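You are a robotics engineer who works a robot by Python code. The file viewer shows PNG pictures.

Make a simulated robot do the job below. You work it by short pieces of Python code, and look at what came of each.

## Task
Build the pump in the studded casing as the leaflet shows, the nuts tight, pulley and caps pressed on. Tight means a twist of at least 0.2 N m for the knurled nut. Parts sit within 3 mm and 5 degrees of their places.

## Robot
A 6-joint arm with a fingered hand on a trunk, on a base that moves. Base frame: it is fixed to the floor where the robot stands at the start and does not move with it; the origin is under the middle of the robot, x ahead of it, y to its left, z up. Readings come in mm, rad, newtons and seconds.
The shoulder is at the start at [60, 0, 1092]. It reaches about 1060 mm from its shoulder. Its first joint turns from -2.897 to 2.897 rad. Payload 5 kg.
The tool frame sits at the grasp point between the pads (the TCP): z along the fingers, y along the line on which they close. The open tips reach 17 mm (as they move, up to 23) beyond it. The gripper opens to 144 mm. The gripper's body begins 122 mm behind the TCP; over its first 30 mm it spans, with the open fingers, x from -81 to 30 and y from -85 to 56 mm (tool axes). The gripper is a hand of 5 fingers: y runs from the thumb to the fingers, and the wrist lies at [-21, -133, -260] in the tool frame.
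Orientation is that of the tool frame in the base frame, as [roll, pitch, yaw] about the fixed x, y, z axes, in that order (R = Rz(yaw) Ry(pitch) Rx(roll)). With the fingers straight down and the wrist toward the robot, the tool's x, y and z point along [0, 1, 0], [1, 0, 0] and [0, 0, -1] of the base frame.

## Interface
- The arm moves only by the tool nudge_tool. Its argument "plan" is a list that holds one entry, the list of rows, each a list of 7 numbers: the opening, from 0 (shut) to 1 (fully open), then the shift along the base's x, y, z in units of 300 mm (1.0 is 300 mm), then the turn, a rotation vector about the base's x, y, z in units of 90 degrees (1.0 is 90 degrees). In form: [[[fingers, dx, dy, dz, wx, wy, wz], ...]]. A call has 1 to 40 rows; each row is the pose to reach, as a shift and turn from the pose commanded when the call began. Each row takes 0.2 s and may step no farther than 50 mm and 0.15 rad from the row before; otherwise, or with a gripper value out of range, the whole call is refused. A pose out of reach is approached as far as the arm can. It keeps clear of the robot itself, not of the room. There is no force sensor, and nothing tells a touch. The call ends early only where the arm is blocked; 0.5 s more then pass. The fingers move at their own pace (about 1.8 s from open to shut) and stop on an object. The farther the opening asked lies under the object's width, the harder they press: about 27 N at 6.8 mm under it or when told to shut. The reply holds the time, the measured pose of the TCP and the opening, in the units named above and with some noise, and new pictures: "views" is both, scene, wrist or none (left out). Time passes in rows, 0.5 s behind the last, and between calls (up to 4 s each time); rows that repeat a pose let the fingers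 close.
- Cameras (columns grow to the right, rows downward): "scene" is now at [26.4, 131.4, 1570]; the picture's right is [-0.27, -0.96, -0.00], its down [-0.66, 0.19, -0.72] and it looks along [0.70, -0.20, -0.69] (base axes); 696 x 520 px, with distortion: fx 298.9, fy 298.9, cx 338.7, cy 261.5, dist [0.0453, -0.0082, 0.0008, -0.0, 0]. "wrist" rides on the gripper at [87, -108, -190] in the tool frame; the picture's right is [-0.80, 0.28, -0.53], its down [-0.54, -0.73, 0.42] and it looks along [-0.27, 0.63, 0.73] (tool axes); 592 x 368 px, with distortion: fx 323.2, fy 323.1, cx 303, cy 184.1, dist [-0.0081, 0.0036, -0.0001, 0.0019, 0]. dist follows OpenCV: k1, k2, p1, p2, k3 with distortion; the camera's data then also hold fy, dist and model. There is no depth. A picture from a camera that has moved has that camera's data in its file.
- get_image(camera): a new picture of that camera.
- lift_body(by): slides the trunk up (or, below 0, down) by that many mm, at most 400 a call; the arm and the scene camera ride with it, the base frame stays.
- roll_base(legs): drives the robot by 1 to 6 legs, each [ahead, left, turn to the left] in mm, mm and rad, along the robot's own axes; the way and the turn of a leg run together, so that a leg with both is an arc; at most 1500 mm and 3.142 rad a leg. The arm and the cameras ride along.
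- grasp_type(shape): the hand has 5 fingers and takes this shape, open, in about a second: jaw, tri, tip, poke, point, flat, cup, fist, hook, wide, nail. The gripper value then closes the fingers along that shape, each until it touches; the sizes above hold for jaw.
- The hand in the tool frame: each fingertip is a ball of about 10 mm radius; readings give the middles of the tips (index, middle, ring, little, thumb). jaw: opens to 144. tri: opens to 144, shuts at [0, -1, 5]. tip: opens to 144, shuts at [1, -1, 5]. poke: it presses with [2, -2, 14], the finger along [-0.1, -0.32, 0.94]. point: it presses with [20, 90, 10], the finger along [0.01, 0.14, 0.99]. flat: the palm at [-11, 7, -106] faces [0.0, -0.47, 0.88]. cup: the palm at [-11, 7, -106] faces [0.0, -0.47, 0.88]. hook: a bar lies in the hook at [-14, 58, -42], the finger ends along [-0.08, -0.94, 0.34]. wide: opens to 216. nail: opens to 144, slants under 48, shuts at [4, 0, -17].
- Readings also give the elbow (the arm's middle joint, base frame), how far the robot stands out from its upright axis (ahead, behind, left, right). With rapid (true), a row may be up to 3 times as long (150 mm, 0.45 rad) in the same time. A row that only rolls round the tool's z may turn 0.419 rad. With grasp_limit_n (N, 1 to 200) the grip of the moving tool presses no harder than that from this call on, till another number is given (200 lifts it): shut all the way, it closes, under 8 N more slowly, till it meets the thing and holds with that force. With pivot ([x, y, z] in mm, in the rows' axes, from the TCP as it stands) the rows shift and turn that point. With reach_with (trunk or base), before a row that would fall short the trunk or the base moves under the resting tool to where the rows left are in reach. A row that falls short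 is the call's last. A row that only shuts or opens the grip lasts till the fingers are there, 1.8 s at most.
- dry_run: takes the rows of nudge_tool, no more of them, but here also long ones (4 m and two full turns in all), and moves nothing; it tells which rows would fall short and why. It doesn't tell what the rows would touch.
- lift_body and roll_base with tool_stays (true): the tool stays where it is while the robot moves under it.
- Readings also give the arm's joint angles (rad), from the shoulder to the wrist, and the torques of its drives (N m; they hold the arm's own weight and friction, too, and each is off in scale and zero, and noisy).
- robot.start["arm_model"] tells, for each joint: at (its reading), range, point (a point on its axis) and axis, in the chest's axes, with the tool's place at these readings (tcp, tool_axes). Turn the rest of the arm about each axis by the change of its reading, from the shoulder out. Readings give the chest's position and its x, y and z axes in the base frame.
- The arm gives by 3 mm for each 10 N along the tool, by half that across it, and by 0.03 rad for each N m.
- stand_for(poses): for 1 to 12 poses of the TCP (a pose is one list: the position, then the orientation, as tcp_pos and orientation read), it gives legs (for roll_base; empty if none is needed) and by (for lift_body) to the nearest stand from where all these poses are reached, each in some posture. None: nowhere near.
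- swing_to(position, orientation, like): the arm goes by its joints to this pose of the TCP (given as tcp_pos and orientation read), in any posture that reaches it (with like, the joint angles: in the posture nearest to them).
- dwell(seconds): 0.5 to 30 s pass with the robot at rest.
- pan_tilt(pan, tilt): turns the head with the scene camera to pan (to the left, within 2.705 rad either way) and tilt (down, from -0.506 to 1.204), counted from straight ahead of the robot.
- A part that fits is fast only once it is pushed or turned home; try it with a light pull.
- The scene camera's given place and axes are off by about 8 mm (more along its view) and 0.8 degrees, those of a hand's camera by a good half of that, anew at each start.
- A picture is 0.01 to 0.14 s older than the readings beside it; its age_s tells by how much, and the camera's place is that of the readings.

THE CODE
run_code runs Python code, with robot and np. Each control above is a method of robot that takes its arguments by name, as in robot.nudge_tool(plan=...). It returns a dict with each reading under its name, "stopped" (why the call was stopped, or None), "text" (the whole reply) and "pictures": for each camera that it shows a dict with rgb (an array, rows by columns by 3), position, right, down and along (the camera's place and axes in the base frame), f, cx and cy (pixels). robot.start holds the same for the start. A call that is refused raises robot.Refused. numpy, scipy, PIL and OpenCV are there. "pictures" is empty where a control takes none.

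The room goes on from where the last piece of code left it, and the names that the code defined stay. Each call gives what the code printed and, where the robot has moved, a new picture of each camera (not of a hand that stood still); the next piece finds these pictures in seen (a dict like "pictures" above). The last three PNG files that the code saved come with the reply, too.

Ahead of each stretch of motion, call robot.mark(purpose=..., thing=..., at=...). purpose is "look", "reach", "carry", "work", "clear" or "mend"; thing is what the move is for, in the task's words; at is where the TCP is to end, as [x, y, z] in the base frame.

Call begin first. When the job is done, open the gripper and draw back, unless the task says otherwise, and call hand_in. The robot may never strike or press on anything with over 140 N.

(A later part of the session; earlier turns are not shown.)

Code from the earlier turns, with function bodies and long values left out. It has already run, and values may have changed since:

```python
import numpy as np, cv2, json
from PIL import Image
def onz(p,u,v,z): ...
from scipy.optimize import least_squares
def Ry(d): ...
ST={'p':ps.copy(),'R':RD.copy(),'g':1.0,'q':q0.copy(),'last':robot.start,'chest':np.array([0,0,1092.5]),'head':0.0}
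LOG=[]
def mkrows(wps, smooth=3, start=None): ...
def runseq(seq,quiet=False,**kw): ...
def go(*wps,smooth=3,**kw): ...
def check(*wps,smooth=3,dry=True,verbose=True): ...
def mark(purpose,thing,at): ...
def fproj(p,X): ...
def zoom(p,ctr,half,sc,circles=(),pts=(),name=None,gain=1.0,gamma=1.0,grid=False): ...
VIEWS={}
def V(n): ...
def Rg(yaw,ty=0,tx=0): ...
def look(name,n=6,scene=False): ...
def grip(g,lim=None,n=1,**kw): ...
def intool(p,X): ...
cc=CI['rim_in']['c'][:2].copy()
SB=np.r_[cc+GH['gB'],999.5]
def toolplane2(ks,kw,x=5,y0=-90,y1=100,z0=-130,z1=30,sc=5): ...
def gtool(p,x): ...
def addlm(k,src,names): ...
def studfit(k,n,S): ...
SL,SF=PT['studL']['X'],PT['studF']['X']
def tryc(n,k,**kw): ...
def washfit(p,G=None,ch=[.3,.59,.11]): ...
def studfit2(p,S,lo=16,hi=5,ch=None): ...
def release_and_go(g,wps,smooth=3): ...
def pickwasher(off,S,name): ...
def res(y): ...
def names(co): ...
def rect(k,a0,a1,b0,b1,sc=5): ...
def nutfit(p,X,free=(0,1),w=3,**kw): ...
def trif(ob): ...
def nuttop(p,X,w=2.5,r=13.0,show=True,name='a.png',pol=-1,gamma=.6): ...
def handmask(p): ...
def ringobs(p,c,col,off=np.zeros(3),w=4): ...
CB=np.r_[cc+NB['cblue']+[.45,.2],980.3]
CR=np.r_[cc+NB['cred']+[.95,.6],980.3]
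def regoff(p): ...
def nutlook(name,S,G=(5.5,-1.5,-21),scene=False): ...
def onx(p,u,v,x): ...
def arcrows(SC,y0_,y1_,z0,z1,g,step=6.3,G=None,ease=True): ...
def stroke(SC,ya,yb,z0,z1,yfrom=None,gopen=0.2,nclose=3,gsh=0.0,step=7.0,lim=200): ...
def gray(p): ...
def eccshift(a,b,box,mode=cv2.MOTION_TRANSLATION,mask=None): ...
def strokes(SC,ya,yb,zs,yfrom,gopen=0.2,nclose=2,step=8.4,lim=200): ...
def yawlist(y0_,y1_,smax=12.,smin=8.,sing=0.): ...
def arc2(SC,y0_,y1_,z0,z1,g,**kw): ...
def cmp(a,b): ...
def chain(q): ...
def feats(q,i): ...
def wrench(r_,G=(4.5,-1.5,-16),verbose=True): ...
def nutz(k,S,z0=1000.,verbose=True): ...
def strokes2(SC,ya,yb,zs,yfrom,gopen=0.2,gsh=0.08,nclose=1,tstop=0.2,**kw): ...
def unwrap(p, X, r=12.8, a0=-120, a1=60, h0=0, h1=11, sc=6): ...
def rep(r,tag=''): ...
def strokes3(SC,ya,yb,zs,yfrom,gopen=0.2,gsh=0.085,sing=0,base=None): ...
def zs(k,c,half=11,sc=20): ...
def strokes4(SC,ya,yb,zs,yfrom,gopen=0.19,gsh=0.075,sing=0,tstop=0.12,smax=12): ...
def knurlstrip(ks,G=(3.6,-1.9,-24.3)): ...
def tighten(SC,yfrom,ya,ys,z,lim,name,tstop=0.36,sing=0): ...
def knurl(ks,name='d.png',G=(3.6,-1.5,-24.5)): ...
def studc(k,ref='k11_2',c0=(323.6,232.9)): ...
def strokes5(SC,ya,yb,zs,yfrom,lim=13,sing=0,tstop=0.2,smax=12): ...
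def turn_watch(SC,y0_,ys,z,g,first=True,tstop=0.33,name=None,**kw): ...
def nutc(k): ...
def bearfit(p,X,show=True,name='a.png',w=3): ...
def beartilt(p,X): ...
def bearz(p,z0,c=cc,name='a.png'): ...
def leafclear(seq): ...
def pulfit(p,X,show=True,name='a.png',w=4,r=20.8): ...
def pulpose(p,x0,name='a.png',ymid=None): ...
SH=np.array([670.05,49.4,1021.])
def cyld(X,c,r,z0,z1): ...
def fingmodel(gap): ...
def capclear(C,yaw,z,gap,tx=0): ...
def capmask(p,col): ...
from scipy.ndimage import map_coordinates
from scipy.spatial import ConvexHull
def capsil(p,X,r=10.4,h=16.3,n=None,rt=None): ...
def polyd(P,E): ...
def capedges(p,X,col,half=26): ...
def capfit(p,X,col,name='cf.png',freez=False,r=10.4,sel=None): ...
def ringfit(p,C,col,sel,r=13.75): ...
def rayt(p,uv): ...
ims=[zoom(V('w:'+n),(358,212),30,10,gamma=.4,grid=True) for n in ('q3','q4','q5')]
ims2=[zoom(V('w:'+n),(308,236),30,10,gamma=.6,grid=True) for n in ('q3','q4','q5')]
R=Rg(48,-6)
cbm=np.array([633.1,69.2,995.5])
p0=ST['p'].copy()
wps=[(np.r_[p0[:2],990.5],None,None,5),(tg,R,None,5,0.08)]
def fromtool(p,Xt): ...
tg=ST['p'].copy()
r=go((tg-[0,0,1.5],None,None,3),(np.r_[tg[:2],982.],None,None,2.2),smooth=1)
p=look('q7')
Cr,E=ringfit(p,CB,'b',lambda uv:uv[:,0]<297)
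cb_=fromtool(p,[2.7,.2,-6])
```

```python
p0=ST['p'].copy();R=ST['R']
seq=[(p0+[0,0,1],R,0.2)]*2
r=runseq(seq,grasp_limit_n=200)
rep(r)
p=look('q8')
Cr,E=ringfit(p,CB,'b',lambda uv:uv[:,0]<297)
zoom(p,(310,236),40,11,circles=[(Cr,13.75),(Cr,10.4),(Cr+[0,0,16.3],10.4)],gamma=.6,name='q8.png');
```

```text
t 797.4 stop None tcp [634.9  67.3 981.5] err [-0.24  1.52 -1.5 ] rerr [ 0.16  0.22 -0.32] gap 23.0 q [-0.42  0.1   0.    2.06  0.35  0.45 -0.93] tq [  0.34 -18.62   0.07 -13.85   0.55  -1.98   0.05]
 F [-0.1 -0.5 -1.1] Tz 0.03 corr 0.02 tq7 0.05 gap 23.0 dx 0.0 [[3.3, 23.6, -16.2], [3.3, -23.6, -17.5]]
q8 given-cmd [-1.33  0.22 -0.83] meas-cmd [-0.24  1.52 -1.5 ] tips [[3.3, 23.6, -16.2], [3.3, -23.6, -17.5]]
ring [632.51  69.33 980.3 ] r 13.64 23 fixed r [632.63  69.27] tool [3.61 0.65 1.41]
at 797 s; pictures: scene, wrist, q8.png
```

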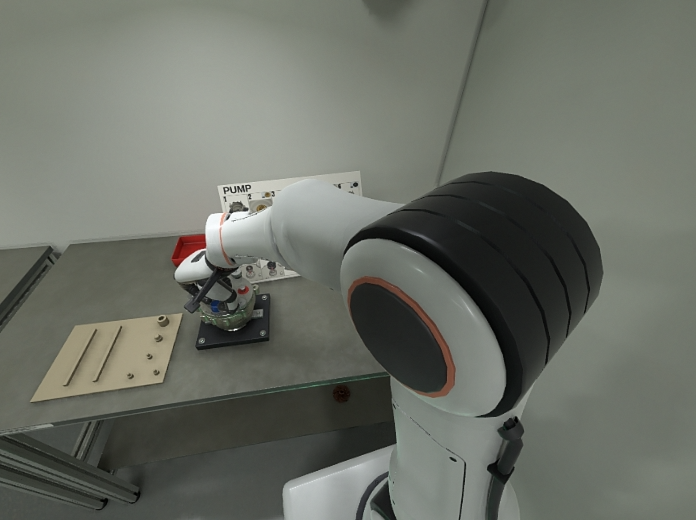

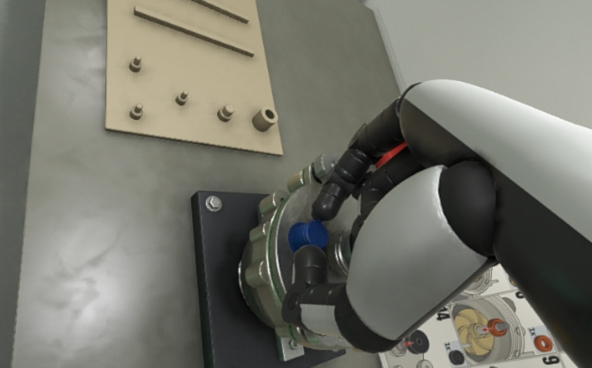

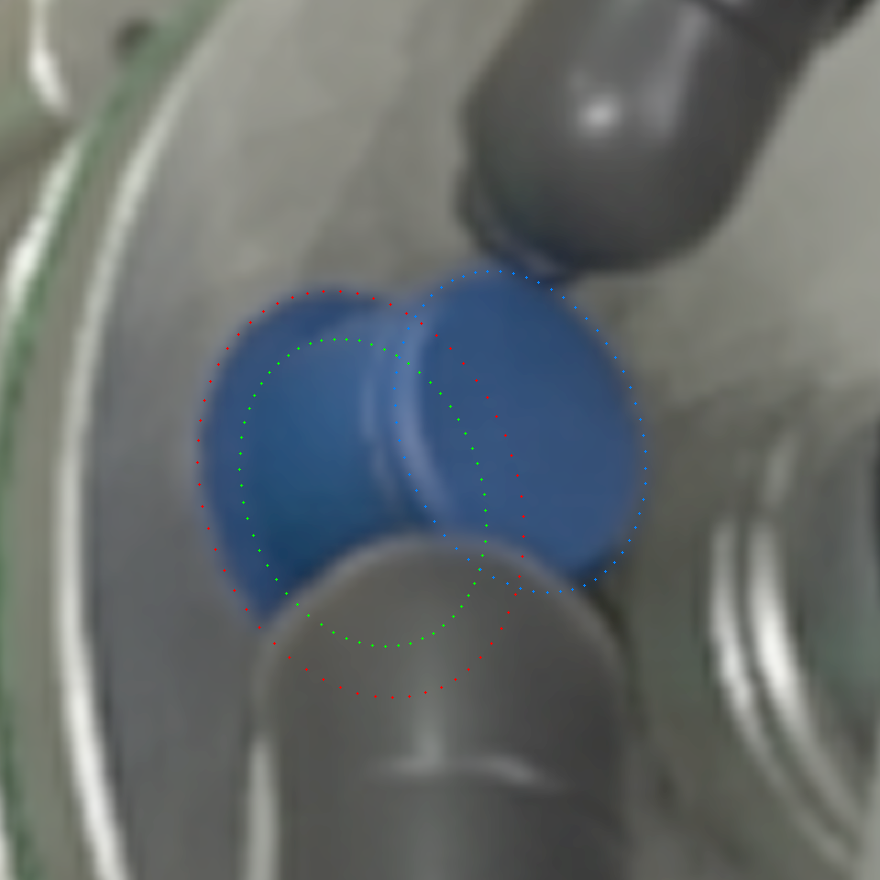

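```python
def fingmodel(gap):
    h=gap/2+10.5;d=h-21
    ch=[[(3,-h-1,-18,10.5),(3,-47-d,-27,13),(3,-62-d*.7,-62,15)],[(4,h-1,-16,10),(4,38+d,-28,10),(4,62+d*.8,-45,11),(4,72,-85,13)],
        [(-17,62,-85,11),(-16,38,-44,10.5),(-14,7,-50,10)],[(-39,58,-93,11),(-38,34,-52,10.5),(-37,3,-59,10)]]
    out=[]
    for c in ch:
        c=np.array(c,float);out.append(np.vstack([np.linspace(c[i],c[i+1],8) for i in range(len(c)-1)]))
    return out
def capclear(C,yaw,zp,gap,ty=0,tx=0,lim=9):
    # zp: height of the pinch centre
    R=Rg(yaw,ty,tx);t=np.r_[C[:2],zp]-R@np.array([3.3,0,-17]);res={}
    for nm,F in zip('TIMR',fingmodel(gap)):
        X=F[:,:3]@R.T+t
        for on,(c,r,z0,z1) in dict(pul=(SH,21,1005.5,1023),boss=(SH,18.5,980,1000),L=(SL,13,980,999.5),F=(SF,13,980,999.5),B=(SB,13,980,999.5),cb=(CB,10.5,980,997),cr=(CR,10.5,980,997)).items():
            if np.linalg.norm(np.array(c)[:2]-np.array(C)[:2])<1: continue
            d=min((cyld(X+[0,0,dz],c,r,z0,z1)-F[:,3]).min() for dz in (0,5,10,15,20,30))
            if d<lim: res[nm+on]=round(float(d),1)
    return res
print('q5',capclear(CB,32,987.7+17,15));print('q7',capclear(CB,48,984+16.6,15,-6));print('q8',capclear(CB,48,981.5+16.6,26,-6))
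for yaw in (30,35,40,45):
    for ty in (-12,-16,-20,-25): print(yaw,ty,capclear(CB,yaw,992.5,26,ty))
print('red')
for yaw in (35,40,45,50):
    for ty in (0,6,12): print(yaw,ty,capclear(CR,yaw,992.5,26,ty))
```

```text
q5 {'Ipul': 5.8, 'Iboss': 8.8, 'Mpul': -1.2, 'Rpul': 6.2}
q7 {'TF': 5.7, 'IL': 8.9, 'Mpul': 1.5, 'Rpul': 6.5}
q8 {'TF': 3.5, 'IL': 3.9, 'Mpul': -0.4, 'Rpul': 4.1}
30 -12 {'Ipul': 4.8, 'Iboss': 7.3, 'IL': 3.8, 'Mpul': -6.9, 'Rpul': 1.8}
30 -16 {'Ipul': 4.8, 'Iboss': 7.3, 'IL': 2.8, 'Mpul': -4.6, 'Rpul': 4.0}
30 -20 {'Ipul': 4.7, 'Iboss': 7.2, 'IL': 1.8, 'Mpul': -2.3, 'Rpul': 6.0}
30 -25 {'Ipul': 4.6, 'Iboss': 7.1, 'IL': 0.5, 'Mpul': 0.6, 'Rpul': 8.2}
35 -12 {'Ipul': 6.8, 'IL': 1.4, 'Mpul': -4.8, 'Rpul': 1.8}
35 -16 {'Ipul': 6.7, 'IL': 0.6, 'Mpul': -2.5, 'Rpul': 4.0}
35 -20 {'Ipul': 6.6, 'IL': -0.2, 'Mpul': -0.1, 'Rpul': 6.0}
35 -25 {'Ipul': 6.5, 'IL': -1.2, 'Mpul': 2.8, 'Rpul': 8.2}
40 -12 {'Ipul': 8.7, 'IL': -0.2, 'Mpul': -2.9, 'Rpul': 1.8}
40 -16 {'Ipul': 8.7, 'IL': -0.8, 'Mpul': -0.5, 'Rpul': 4.0}
40 -20 {'Ipul': 8.6, 'IL': -1.4, 'Mpul': 1.9, 'Rpul': 6.0}
40 -25 {'Ipul': 8.5, 'IL': -2.1, 'Mpul': 4.9, 'Rpul': 8.5}
45 -12 {'TF': 5.0, 'IL': -0.9, 'Mpul': -1.2, 'Rpul': 2.0}
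45 -16 {'TF': 5.6, 'IL': -1.3, 'Mpul': 1.3, 'Rpul': 4.4}
45 -20 {'TF': 6.2, 'IL': -1.8, 'Mpul': 3.7, 'Rpul': 6.6}
45 -25 {'TF': 7.0, 'IL': -2.4, 'Mpul': 6.6}
red
35 0 {'Ipul': 4.4, 'Iboss': 6.9, 'IB': 1.1}
35 6 {'Ipul': 4.3, 'Iboss': 6.8, 'IB': 0.0, 'MB': 7.3}
35 12 {'Ipul': 4.2, 'Iboss': 6.7, 'IB': -1.1, 'MB': 4.9}
40 0 {'Ipul': 2.4, 'Iboss': 4.9, 'IB': 4.3}
40 6 {'Ipul': 2.4, 'Iboss': 4.9, 'IB': 3.1, 'MB': 7.3}
40 12 {'Ipul': 2.3, 'Iboss': 4.8, 'IB': 1.9, 'MB': 4.9}
45 0 {'Ipul': 0.1, 'Iboss': 2.6, 'IB': 7.6}
45 6 {'Ipul': 0.3, 'Iboss': 2.8, 'IB': 6.5, 'MB': 7.3}
45 12 {'Ipul': 0.3, 'Iboss': 2.8, 'IB': 5.2, 'MB': 4.9}
50 0 {'Ipul': -2.4, 'Iboss': 0.1}
50 6 {'Ipul': -2.1, 'Iboss': 0.4, 'MB': 7.3}
50 12 {'Ipul': -1.8, 'Iboss': 0.7, 'IB': 8.8, 'MB': 4.9, 'RB': 8.6}
at 797 s; pictures: none, as the robot has not moved
```

```python
ax=ST['p']+ST['R']@np.array([2.15,.65,-12.5]);print(ax)
R=Rg(42,-18,-4)
print(capclear(CB,42,994,26,-18,-4),capclear(CB,42,991.5,16,-18,-4))
tg=np.r_[ax[:2],994.5]-R@np.array([3.3,0,-17]);print(tg)
mark('reach','blue cap',tg)
wps=[(tg+[0,0,3],R,.2,4,0.07),(tg,R,.2,3)]
check(*wps,smooth=1,dry=False)
r=go(*wps,smooth=1)
rep(r)
p=look('q9')
Cr,E=ringfit(p,CB,'b',lambda uv:uv[:,0]<300)
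print('axis at pinch',intool(p,Cr+[0,0,14]))
zoom(p,(310,236),40,11,circles=[(Cr,13.75),(Cr,10.4),(Cr+[0,0,16.3],10.4)],gamma=.6,name='q9.png');
```

```text
[633.02  68.56 995.21]
{'TF': 8.3, 'IL': 3.1, 'Mpul': 2.3, 'Rpul': 8.8} {'TF': 8.5, 'Ipul': 8.6, 'IL': 3.5, 'Mpul': 1.2, 'Rpul': 6.3}
[639.42  63.04 979.39]
rows 5 maxerr 0.0 qend [-0.56  0.06  0.    2.17 -0.77  0.23  0.32] min|q6| 0.23 maxdq [0.04 0.02 0.   0.03 0.43 0.08 0.45]
t 798.7 stop None tcp [639.6  63.5 980.5] err [0.18 0.46 1.11] rerr [ 0.09 -0.08 -0.03] gap 29.7 q [-0.56  0.05  0.    2.17 -0.78  0.23  0.34] tq [  0.84 -16.17   0.46 -12.54  -0.35  -2.12   0.04]
 F [-0.2 -2.6  1.1] Tz 0.08 corr 0.07 tq7 0.04 gap 29.7 dx 0.2 [[3.3, 25.4, -16.6], [3.1, -26.4, -18.6]]
q9 given-cmd [0.56 1.79 1.53] meas-cmd [0.18 0.46 1.11] tips [[3.3, 25.4, -16.6], [3.1, -26.4, -18.6]]
ring [631.96  69.   980.3 ] r 13.75 33 fixed r [631.96  69.  ] tool [ 8.55 -2.25 -2.88]
axis at pinch [  4.25  -1.25 -16.17]
at 799 s; pictures: scene, wrist, q9.png
```

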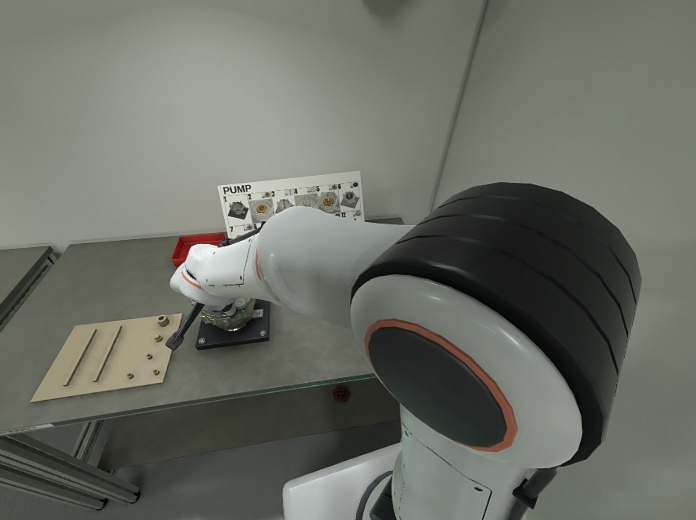

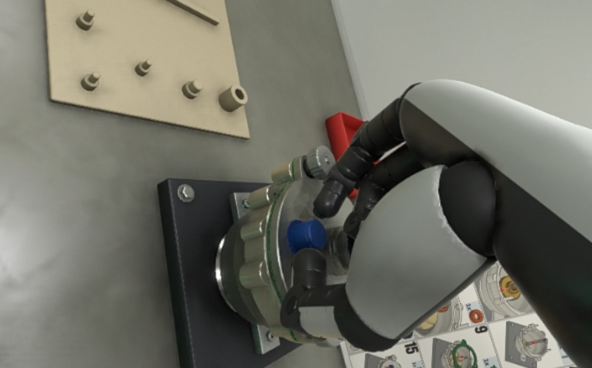

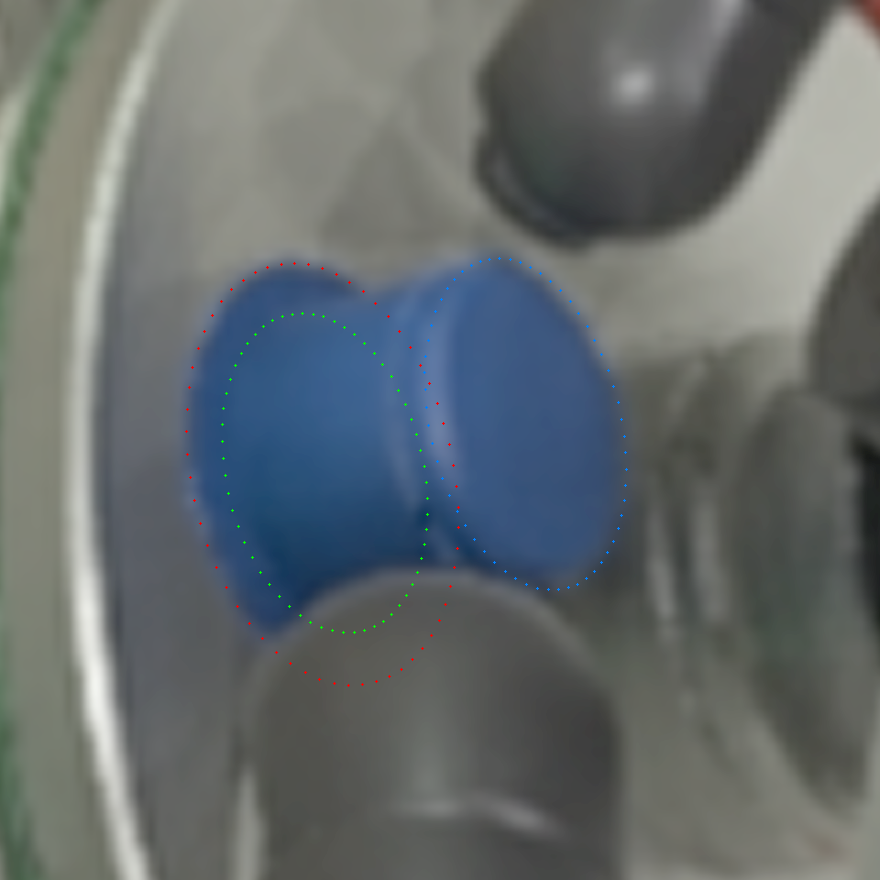

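```python
R=ST['R'];tg=ST['p']+R@np.array([.6,-.6,0]);tg[2]=ST['p'][2]-2.3
mark('work','blue cap',tg)
r=go((tg,None,.17,3),smooth=1);rep(r)
r=grip(0,18,3);rep(r)
p=look('q10')
zoom(p,(320,230),45,10,gamma=.6,name='q10.png');
```

```text
t 799.4 stop None tcp [637.3  63.9 976.5] err [-1.3   0.83 -0.59] rerr [-0.05  0.09 -0.16] gap 24.8 q [-0.56  0.06  0.    2.17 -0.81  0.23  0.36] tq [  0.32 -17.89   0.58 -13.58  -0.38  -2.86   0.11]
 F [0.1 0.  0.2] Tz 0.06 corr 0.06 tq7 0.11 gap 24.8 dx 1.8 [[4.3, 17.4, -18.6], [2.5, -18.3, -20.0]]
t 801.2 stop None tcp [637.2  63.7 976.8] err [-1.4   0.63 -0.29] rerr [-0.05  0.09 -0.16] gap 15.3 q [-0.56  0.06  0.    2.17 -0.81  0.23  0.36] tq [  0.39 -17.88   0.25 -12.13  -0.47  -1.81   0.02]
 F [ 0.2 -6.5 -3.1] Tz 0.04 corr 0.04 tq7 0.02 gap 15.3 dx 1.2 [[3.9, 17.3, -15.9], [2.7, -18.1, -19.6]]
q10 given-cmd [ 0.01 -0.32  0.79] meas-cmd [-1.4   0.63 -0.29] tips [[3.9, 17.3, -15.9], [2.7, -18.1, -19.6]]
at 801 s; pictures: scene, wrist, q10.png
```

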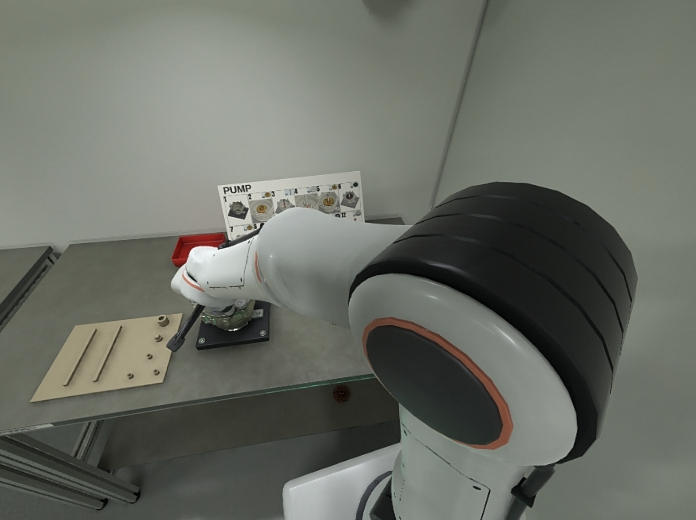

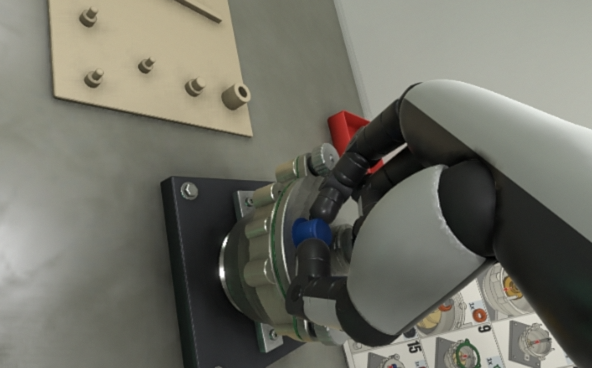

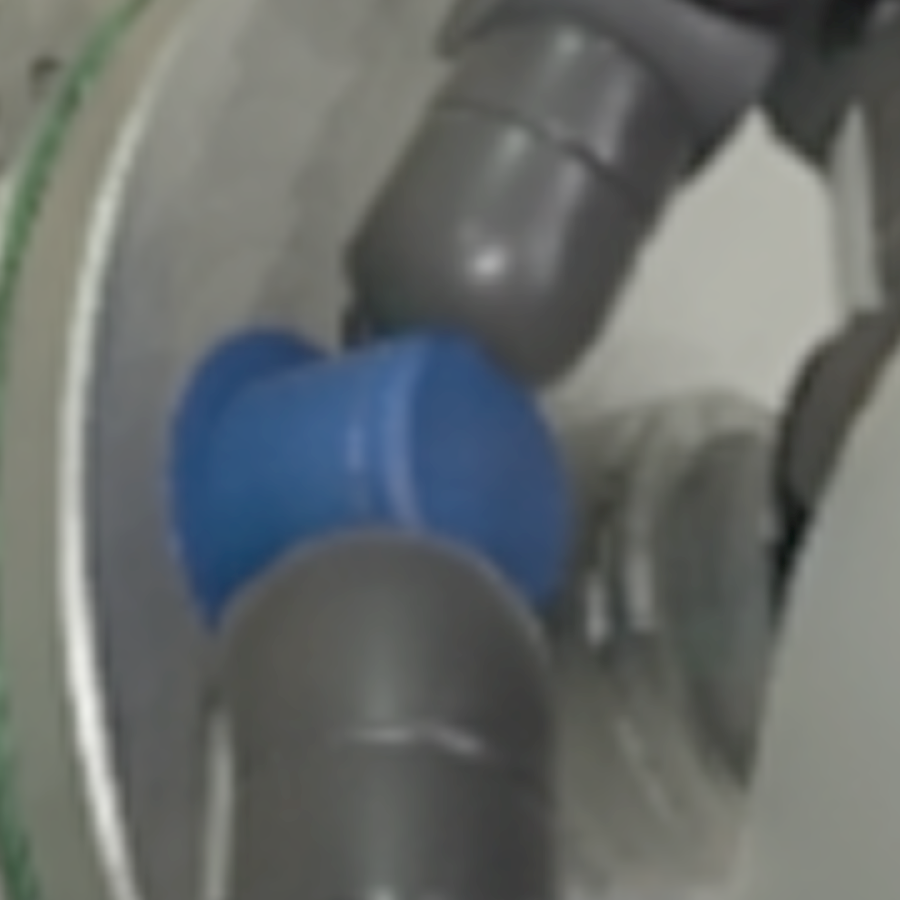

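```python
z0=ST['p'].copy()
seq=mkrows([(z0-[0,0,13],None,None,3.3)],smooth=1);seq+=[seq[-1]]*3
r=runseq(seq);rep(r)
p=look('q11')
zoom(p,(320,230),45,10,gamma=.6,name='q11.png');
```

```text
t 802.7 stop None tcp [636.2  66.3 970.5] err [-2.4   3.23  6.41] rerr [0.52 0.57 0.13] gap 11.5 q [-0.56  0.07  0.    2.17 -0.77  0.21  0.35] tq [-1.68 -5.17  0.34 -3.36 -0.06 -0.63 -0.2 ]
 F [ 8.6 -4.2 16.9] Tz -0.33 corr -0.17 tq7 -0.2 gap 11.5 dx 3.3 [[5.9, 13.2, -17.7], [2.6, -15.6, -21.1]]
q11 given-cmd [-2.    3.58  7.27] meas-cmd [-2.4   3.23  6.41] tips [[5.9, 13.2, -17.7], [2.6, -15.6, -21.1]]
at 803 s; pictures: scene, wrist, q11.png
```

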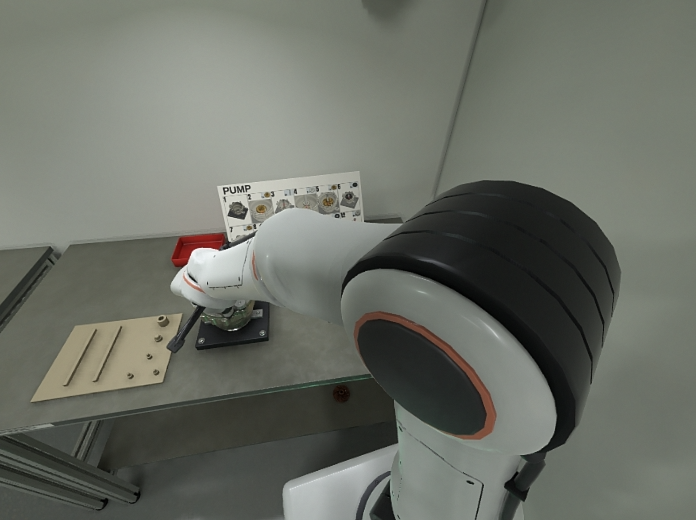

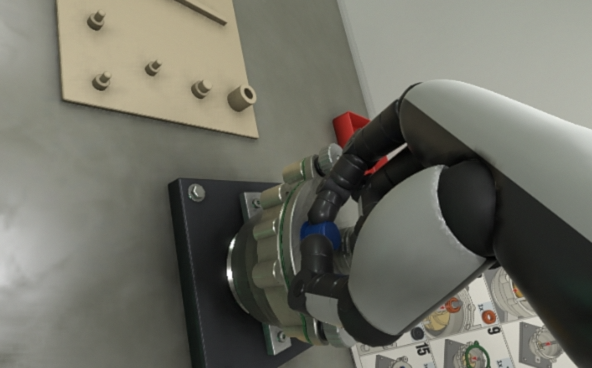

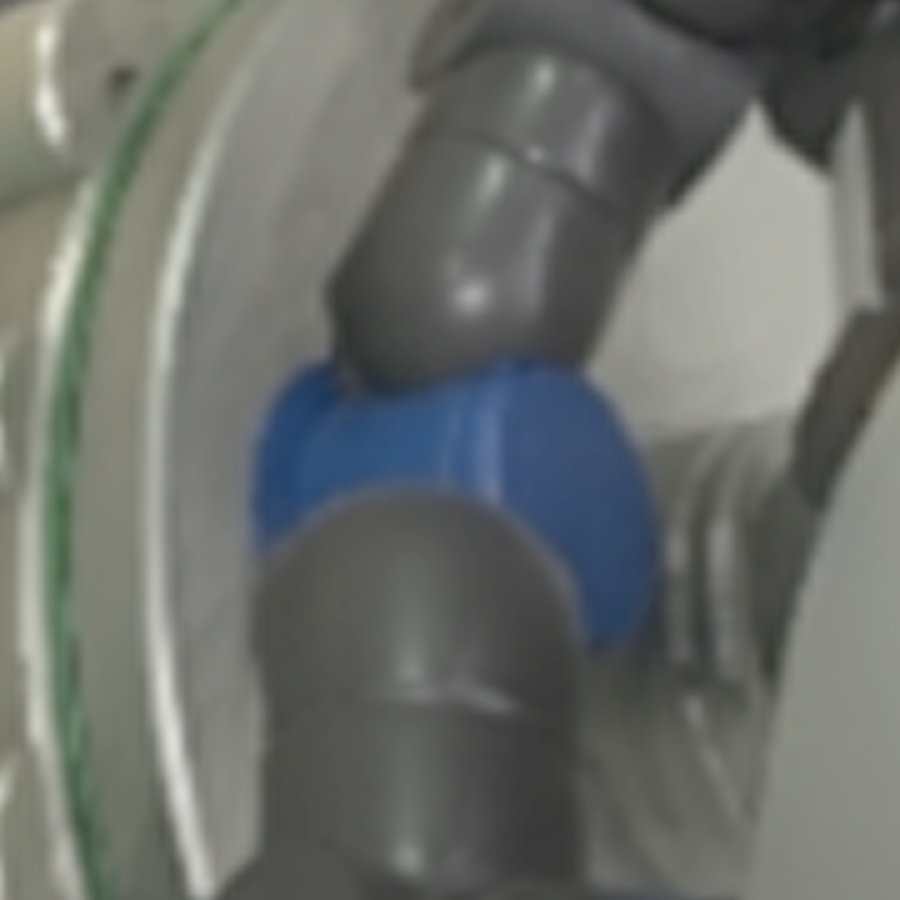

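```python
tg=ST['p'].copy();tg[2]=976.5
r=go((tg,None,None,3.2),smooth=1);rep(r)
p=look('q12')
Cr,E=ringfit(p,CB,'b',lambda uv:uv[:,0]<305)
zoom(p,(320,230),45,10,circles=[(Cr,13.75),(Cr,10.4),(Cr+[0,0,16.3],10.4)],gamma=.6,name='q12.png');
```

```text
t 808.2 stop None tcp [634.4  69.9 980. ] err [-4.2   6.83  3.5 ] rerr [-0.14 -0.07  0.09] gap 5.4 q [-0.57  0.05  0.    2.17 -0.81  0.24  0.36] tq [  2.03 -14.58   0.16 -10.82  -0.58  -0.89  -0.12]
 F [-1.5 -7.   1.6] Tz 0.07 corr 0.05 tq7 -0.12 gap 5.4 dx 0.5 [[5.7, 5.8, -20.2], [5.2, -8.9, -20.4]]
q12 given-cmd [-1.1   2.71  4.96] meas-cmd [-4.2   6.83  3.5 ] tips [[5.7, 5.8, -20.2], [5.2, -8.9, -20.4]]
ring [629.05  69.97 980.3 ] r 13.44 37 fixed r [629.3   69.67] tool [ 6.46 -3.38 -3.1 ]
at 808 s; pictures: scene, wrist, q12.png
```

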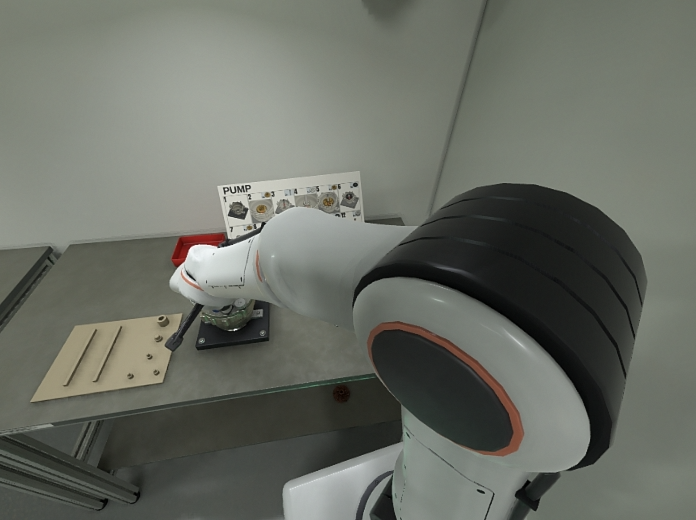

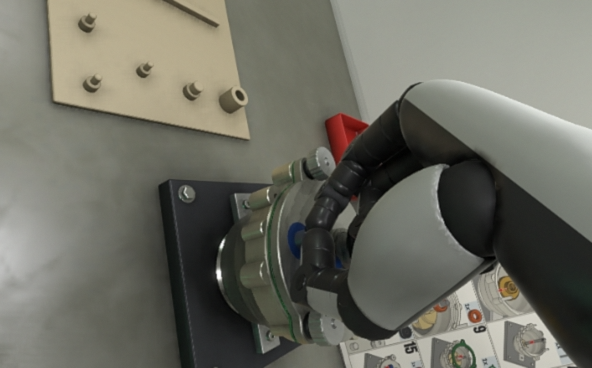

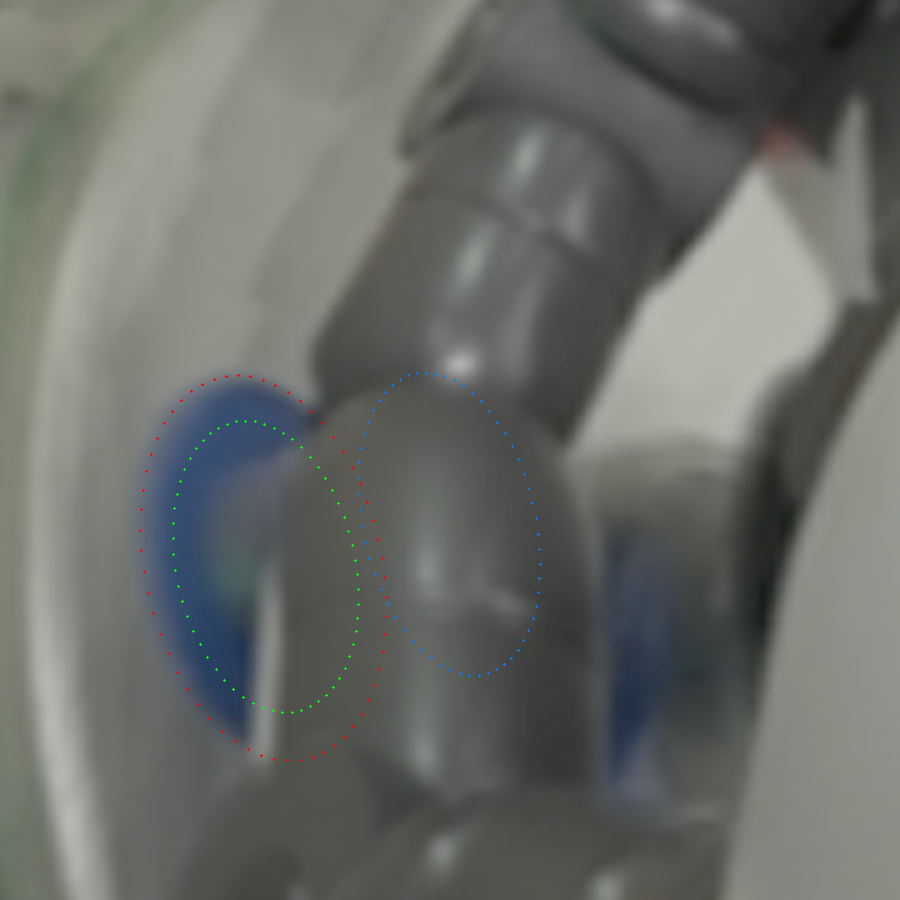

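```python
p=look('q13',scene=True)
zoom(p,(320,250),70,7,gamma=.6,grid=True,name='q13.png')
s=V('s:q13');Image.fromarray(s['rgb'][250:400,130:360]).resize((1380,900),Image.BICUBIC).save('q13s.png')
print(VIEWS['w:q13']['tips'],VIEWS['w:q13']['tcp'])
```

```text
q13 given-cmd [-3.06  1.62  6.33] meas-cmd [-4.2   6.83  3.5 ] tips [[5.7, 5.8, -20.2], [5.2, -8.9, -20.4]]
[[   5.7    5.8  -20.2]
 [ -12.5   -3.   -82.5]
 [ -36.3   -5.7  -92.2]
 [ -53.7   -7.2 -100.5]
 [   5.2   -8.9  -20.4]] [634.4  69.9 980. ]
at 813 s; pictures: q13.png, q13s.png
```

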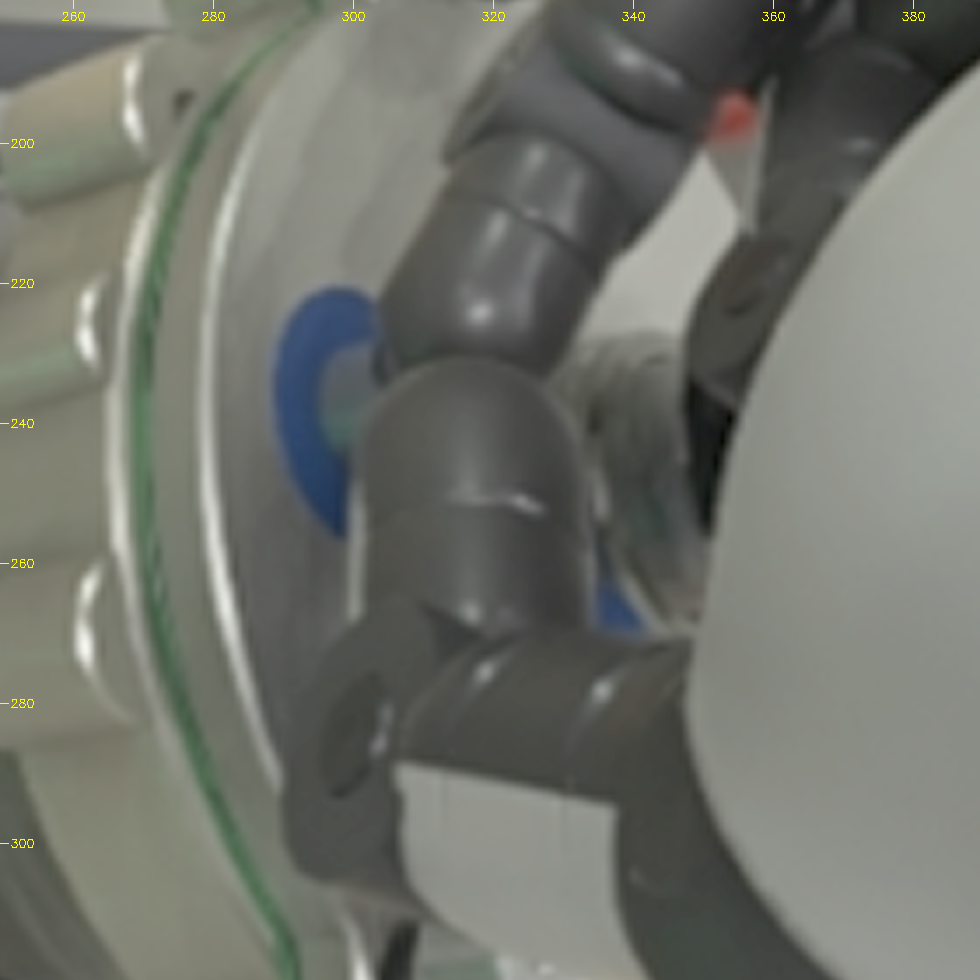

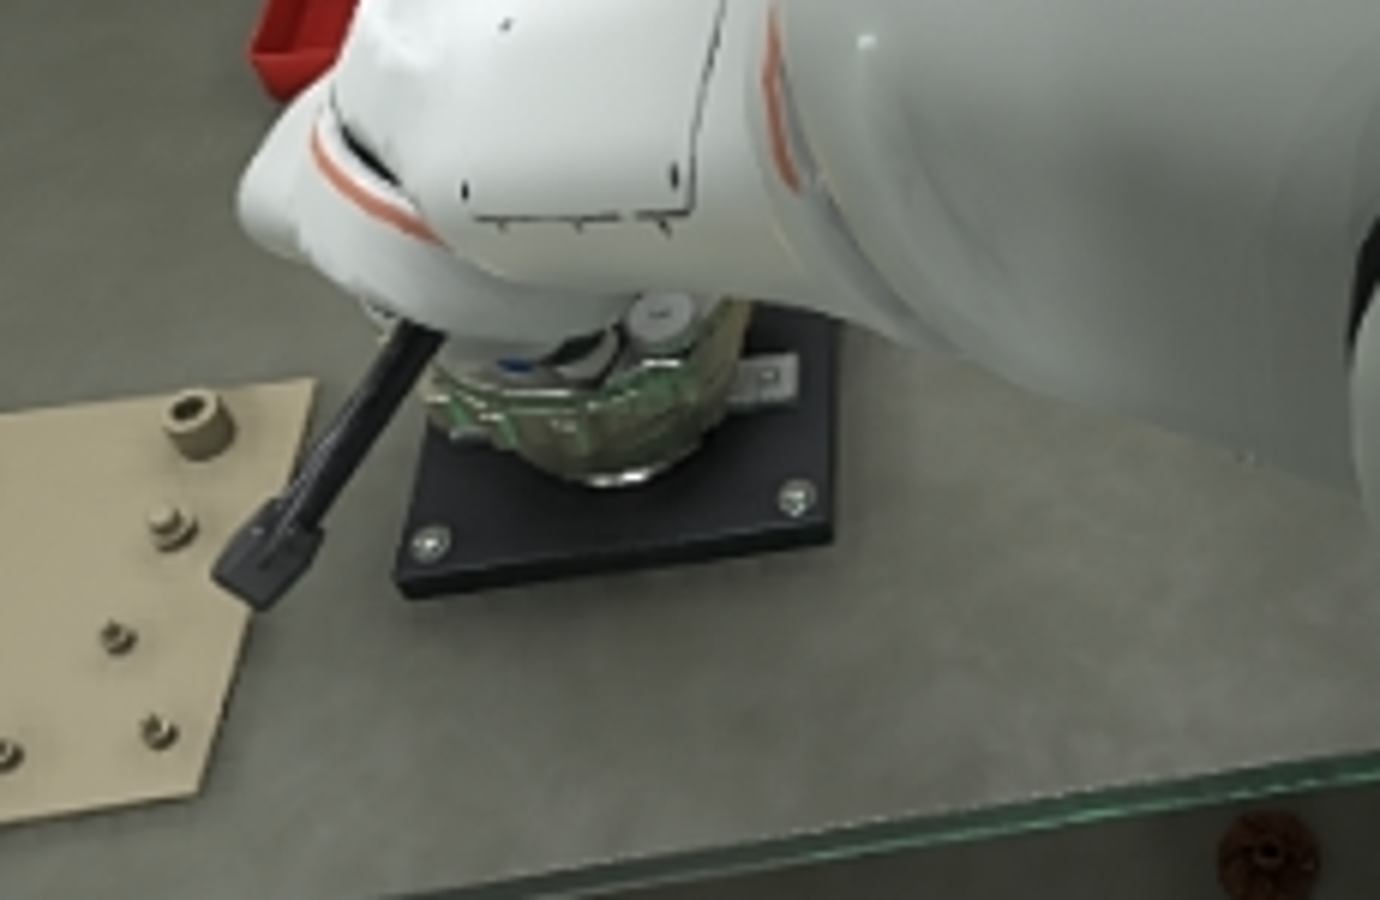

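```python
p0=ST['p'].copy();R0=ST['R']
tg=np.array([640,40,1040.])
mark('mend','blue cap',tg)
seq=[(p0+[0,0,2],R0,.2)]*2+mkrows([(p0+[0,0,30],R0,.215,10),(tg,Rg(55),.215,15,0.07)],2,start=(p0+[0,0,2],R0,.2))
r=runseq(seq,grasp_limit_n=200);rep(r)
p=look('q14',scene=True)
zoom(p,(280,260),70,7,gamma=.6,grid=True,name='q14.png')
s=V('s:q14');Image.fromarray(s['rgb'][250:350,170:290]).resize((1080,900),Image.BICUBIC).save('q14s.png')
```

```text
t 816.0 stop None tcp [ 640.1   39.6 1040.8] err [ 0.1 -0.4  0.8] rerr [ 0.12 -0.09 -0.04] gap 29.3 q [-0.28  0.09  0.    1.93  0.42  0.81 -1.29] tq [  0.39 -19.02   0.36 -13.96   1.48  -0.97   0.01]
 F [-0.4  0.2 -0.1] Tz 0.02 corr 0.01 tq7 0.01 gap 29.3 dx 1.1 [[3.7, 26.1, -14.4], [2.6, -27.4, -18.0]]
q14 given-cmd [-0.28  0.19  0.88] meas-cmd [ 0.1 -0.4  0.8] tips [[3.7, 26.1, -14.4], [2.6, -27.4, -18.0]]
at 816 s; pictures: scene, wrist, q14.png, q14s.png
```

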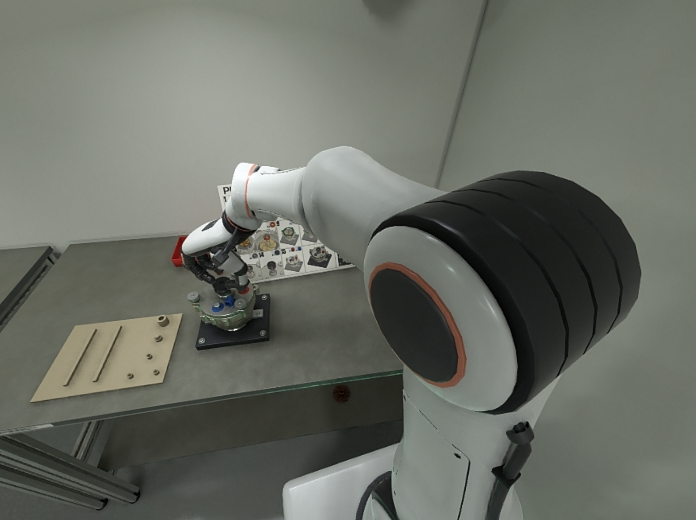

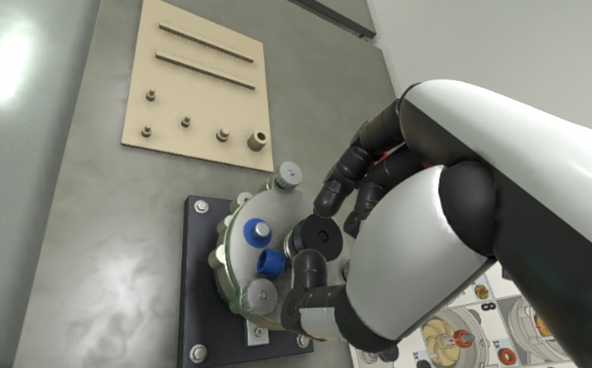

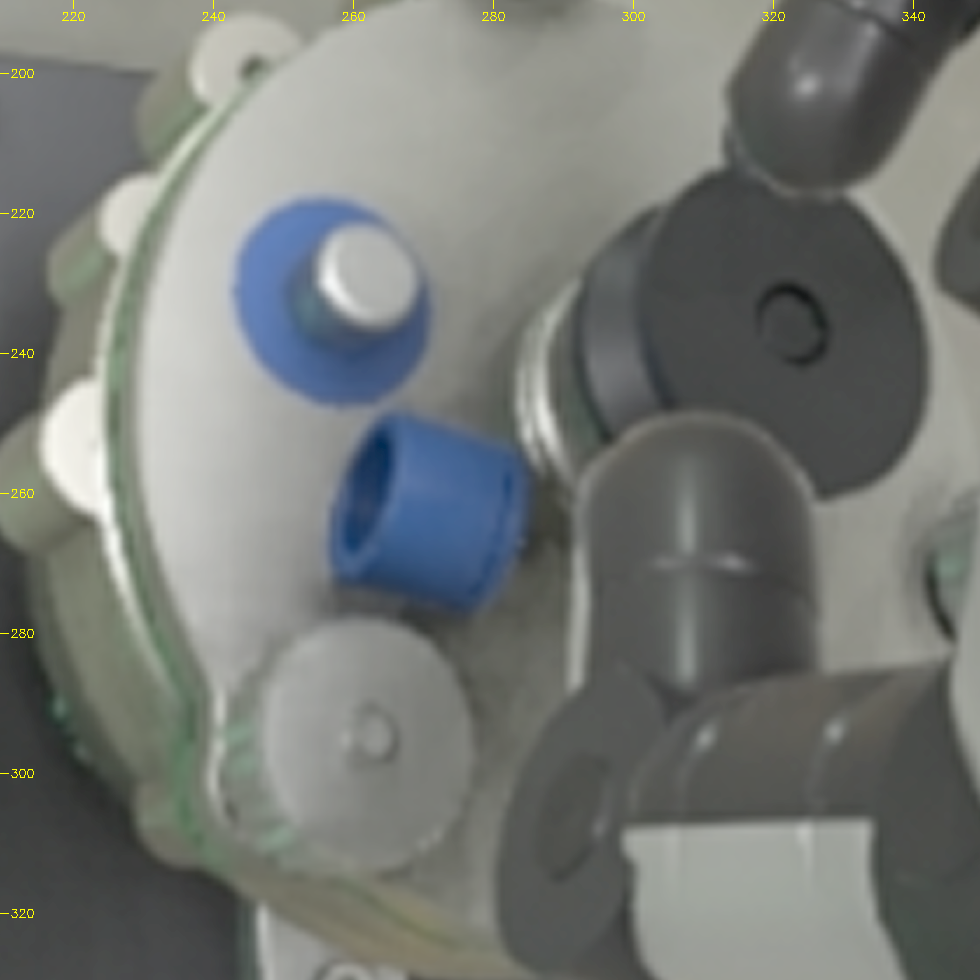

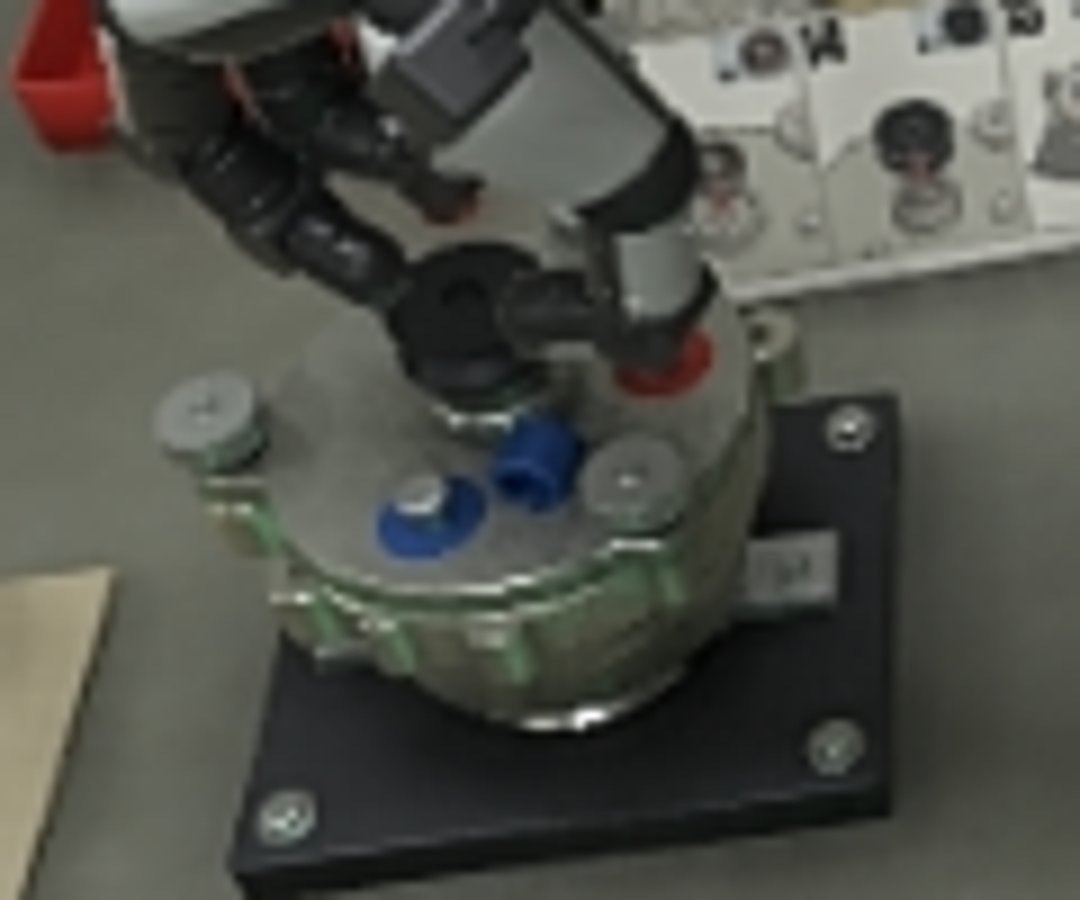

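```python
p=V('w:q14')
Cr,E=ringfit(p,CB,'b',lambda uv:(uv[:,1]<245)&((uv[:,0]<256)|(uv[:,1]>237)))
o=Cr-CB;print('off',o)
X0=onz(p,271,263,990.7);print(X0)
def capedges2(p,uv0,col,half=24,skip=None):
    m=capmask(p,col);u,v=uv0;E=[]
    for a in np.radians(np.arange(0,360,5.)):
        t=np.arange(3,half,.2);val=map_coordinates(m,[v+t*np.sin(a),u+t*np.cos(a)],order=1)
        inside=np.median(val[:20]);k0=np.where(val<.25*inside)[0]
        if not len(k0): continue
        out=val[k0[0]:k0[0]+12].min();k=np.where(val<out+.42*(inside-out))[0]
        E.append([u+t[k[0]]*np.cos(a),v+t[k[0]]*np.sin(a)])
    return np.array(E)
def lyfit(p,X0,az,z,col='b',sel=None,name='ly.png',h=16.3,r=10.5):
    E=capedges2(p,fproj(p,X0),col)
    if sel is not None: E=E[sel(E)]
    def mod(y):
        n=-np.array([np.cos(y[2]),np.sin(y[2]),0]) # toward closed end
        a=np.radians(np.arange(0,360,4.));e1=np.array([0,0,1.]);e2=np.cross(n,e1);ring=np.outer(np.cos(a),e1)+np.outer(np.sin(a),e2)
        T=np.r_[y[:2],z]+n*h/2
        return T,n,ring
    def sil(y):
        T,n,ring=mod(y);uv=fproj(p,np.vstack([T+ring*(r-.8),T-n*.8+ring*r,T-n*h+ring*r]));return uv[ConvexHull(uv).vertices]
    s=least_squares(lambda y:polyd(sil(y),E),[*X0[:2],np.radians(az)],loss='cauchy',f_scale=.3)
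    T,n,ring=mod(s.x);print('lying cap',s.x[:2].round(2),'open end az',np.degrees(s.x[2]).round(1),len(E),np.median(abs(s.fun)).round(2))
    if name: zoom(p,np.r_[s.x[:2],z],30,14,pts=list(E)+list((T-n*h+ring*r)[::4])+list((T-n*h+ring*7.3)[::6]),gamma=.6,name=name)
    return np.r_[s.x[:2],z],np.degrees(s.x[2])
LC,LAZ=lyfit(p,X0,145,990.8);LC=LC-o;print(LC)
# cover rim radius
for uv in [(229.5,255),(232,222),(245,199),(237,282)]:
    X=onz(p,*uv,980.3)-o;print(X.round(1),np.linalg.norm(X[:2]-cc[:2]).round(1))
print('to boss axis',np.linalg.norm(LC[:2]-SH[:2]),'to nipple',np.linalg.norm(LC[:2]-CB[:2]),'to nut',np.linalg.norm(LC[:2]-SF[:2]))
```

```text
ring [633.58  67.55 980.3 ] r 13.74 30 fixed r [633.59  67.55] tool [21.11 18.84 60.38]
off [ 0.16 -1.53  0.  ]
[635.36  37.47 990.7 ]
lying cap [635.44  37.7 ] open end az 155.9 71 0.17
[635.28  39.23 990.8 ]
[604.5  51.7 980.3] 65.4
[611.1  79.8 980.3] 66.6
[627.1 101.2 980.3] 68.0
[607.4  29.5 980.3] 65.2
to boss axis 36.22572708065802 to nipple 29.911845473627846 to nut 30.778875852590303
at 816 s; pictures: ly.png
```

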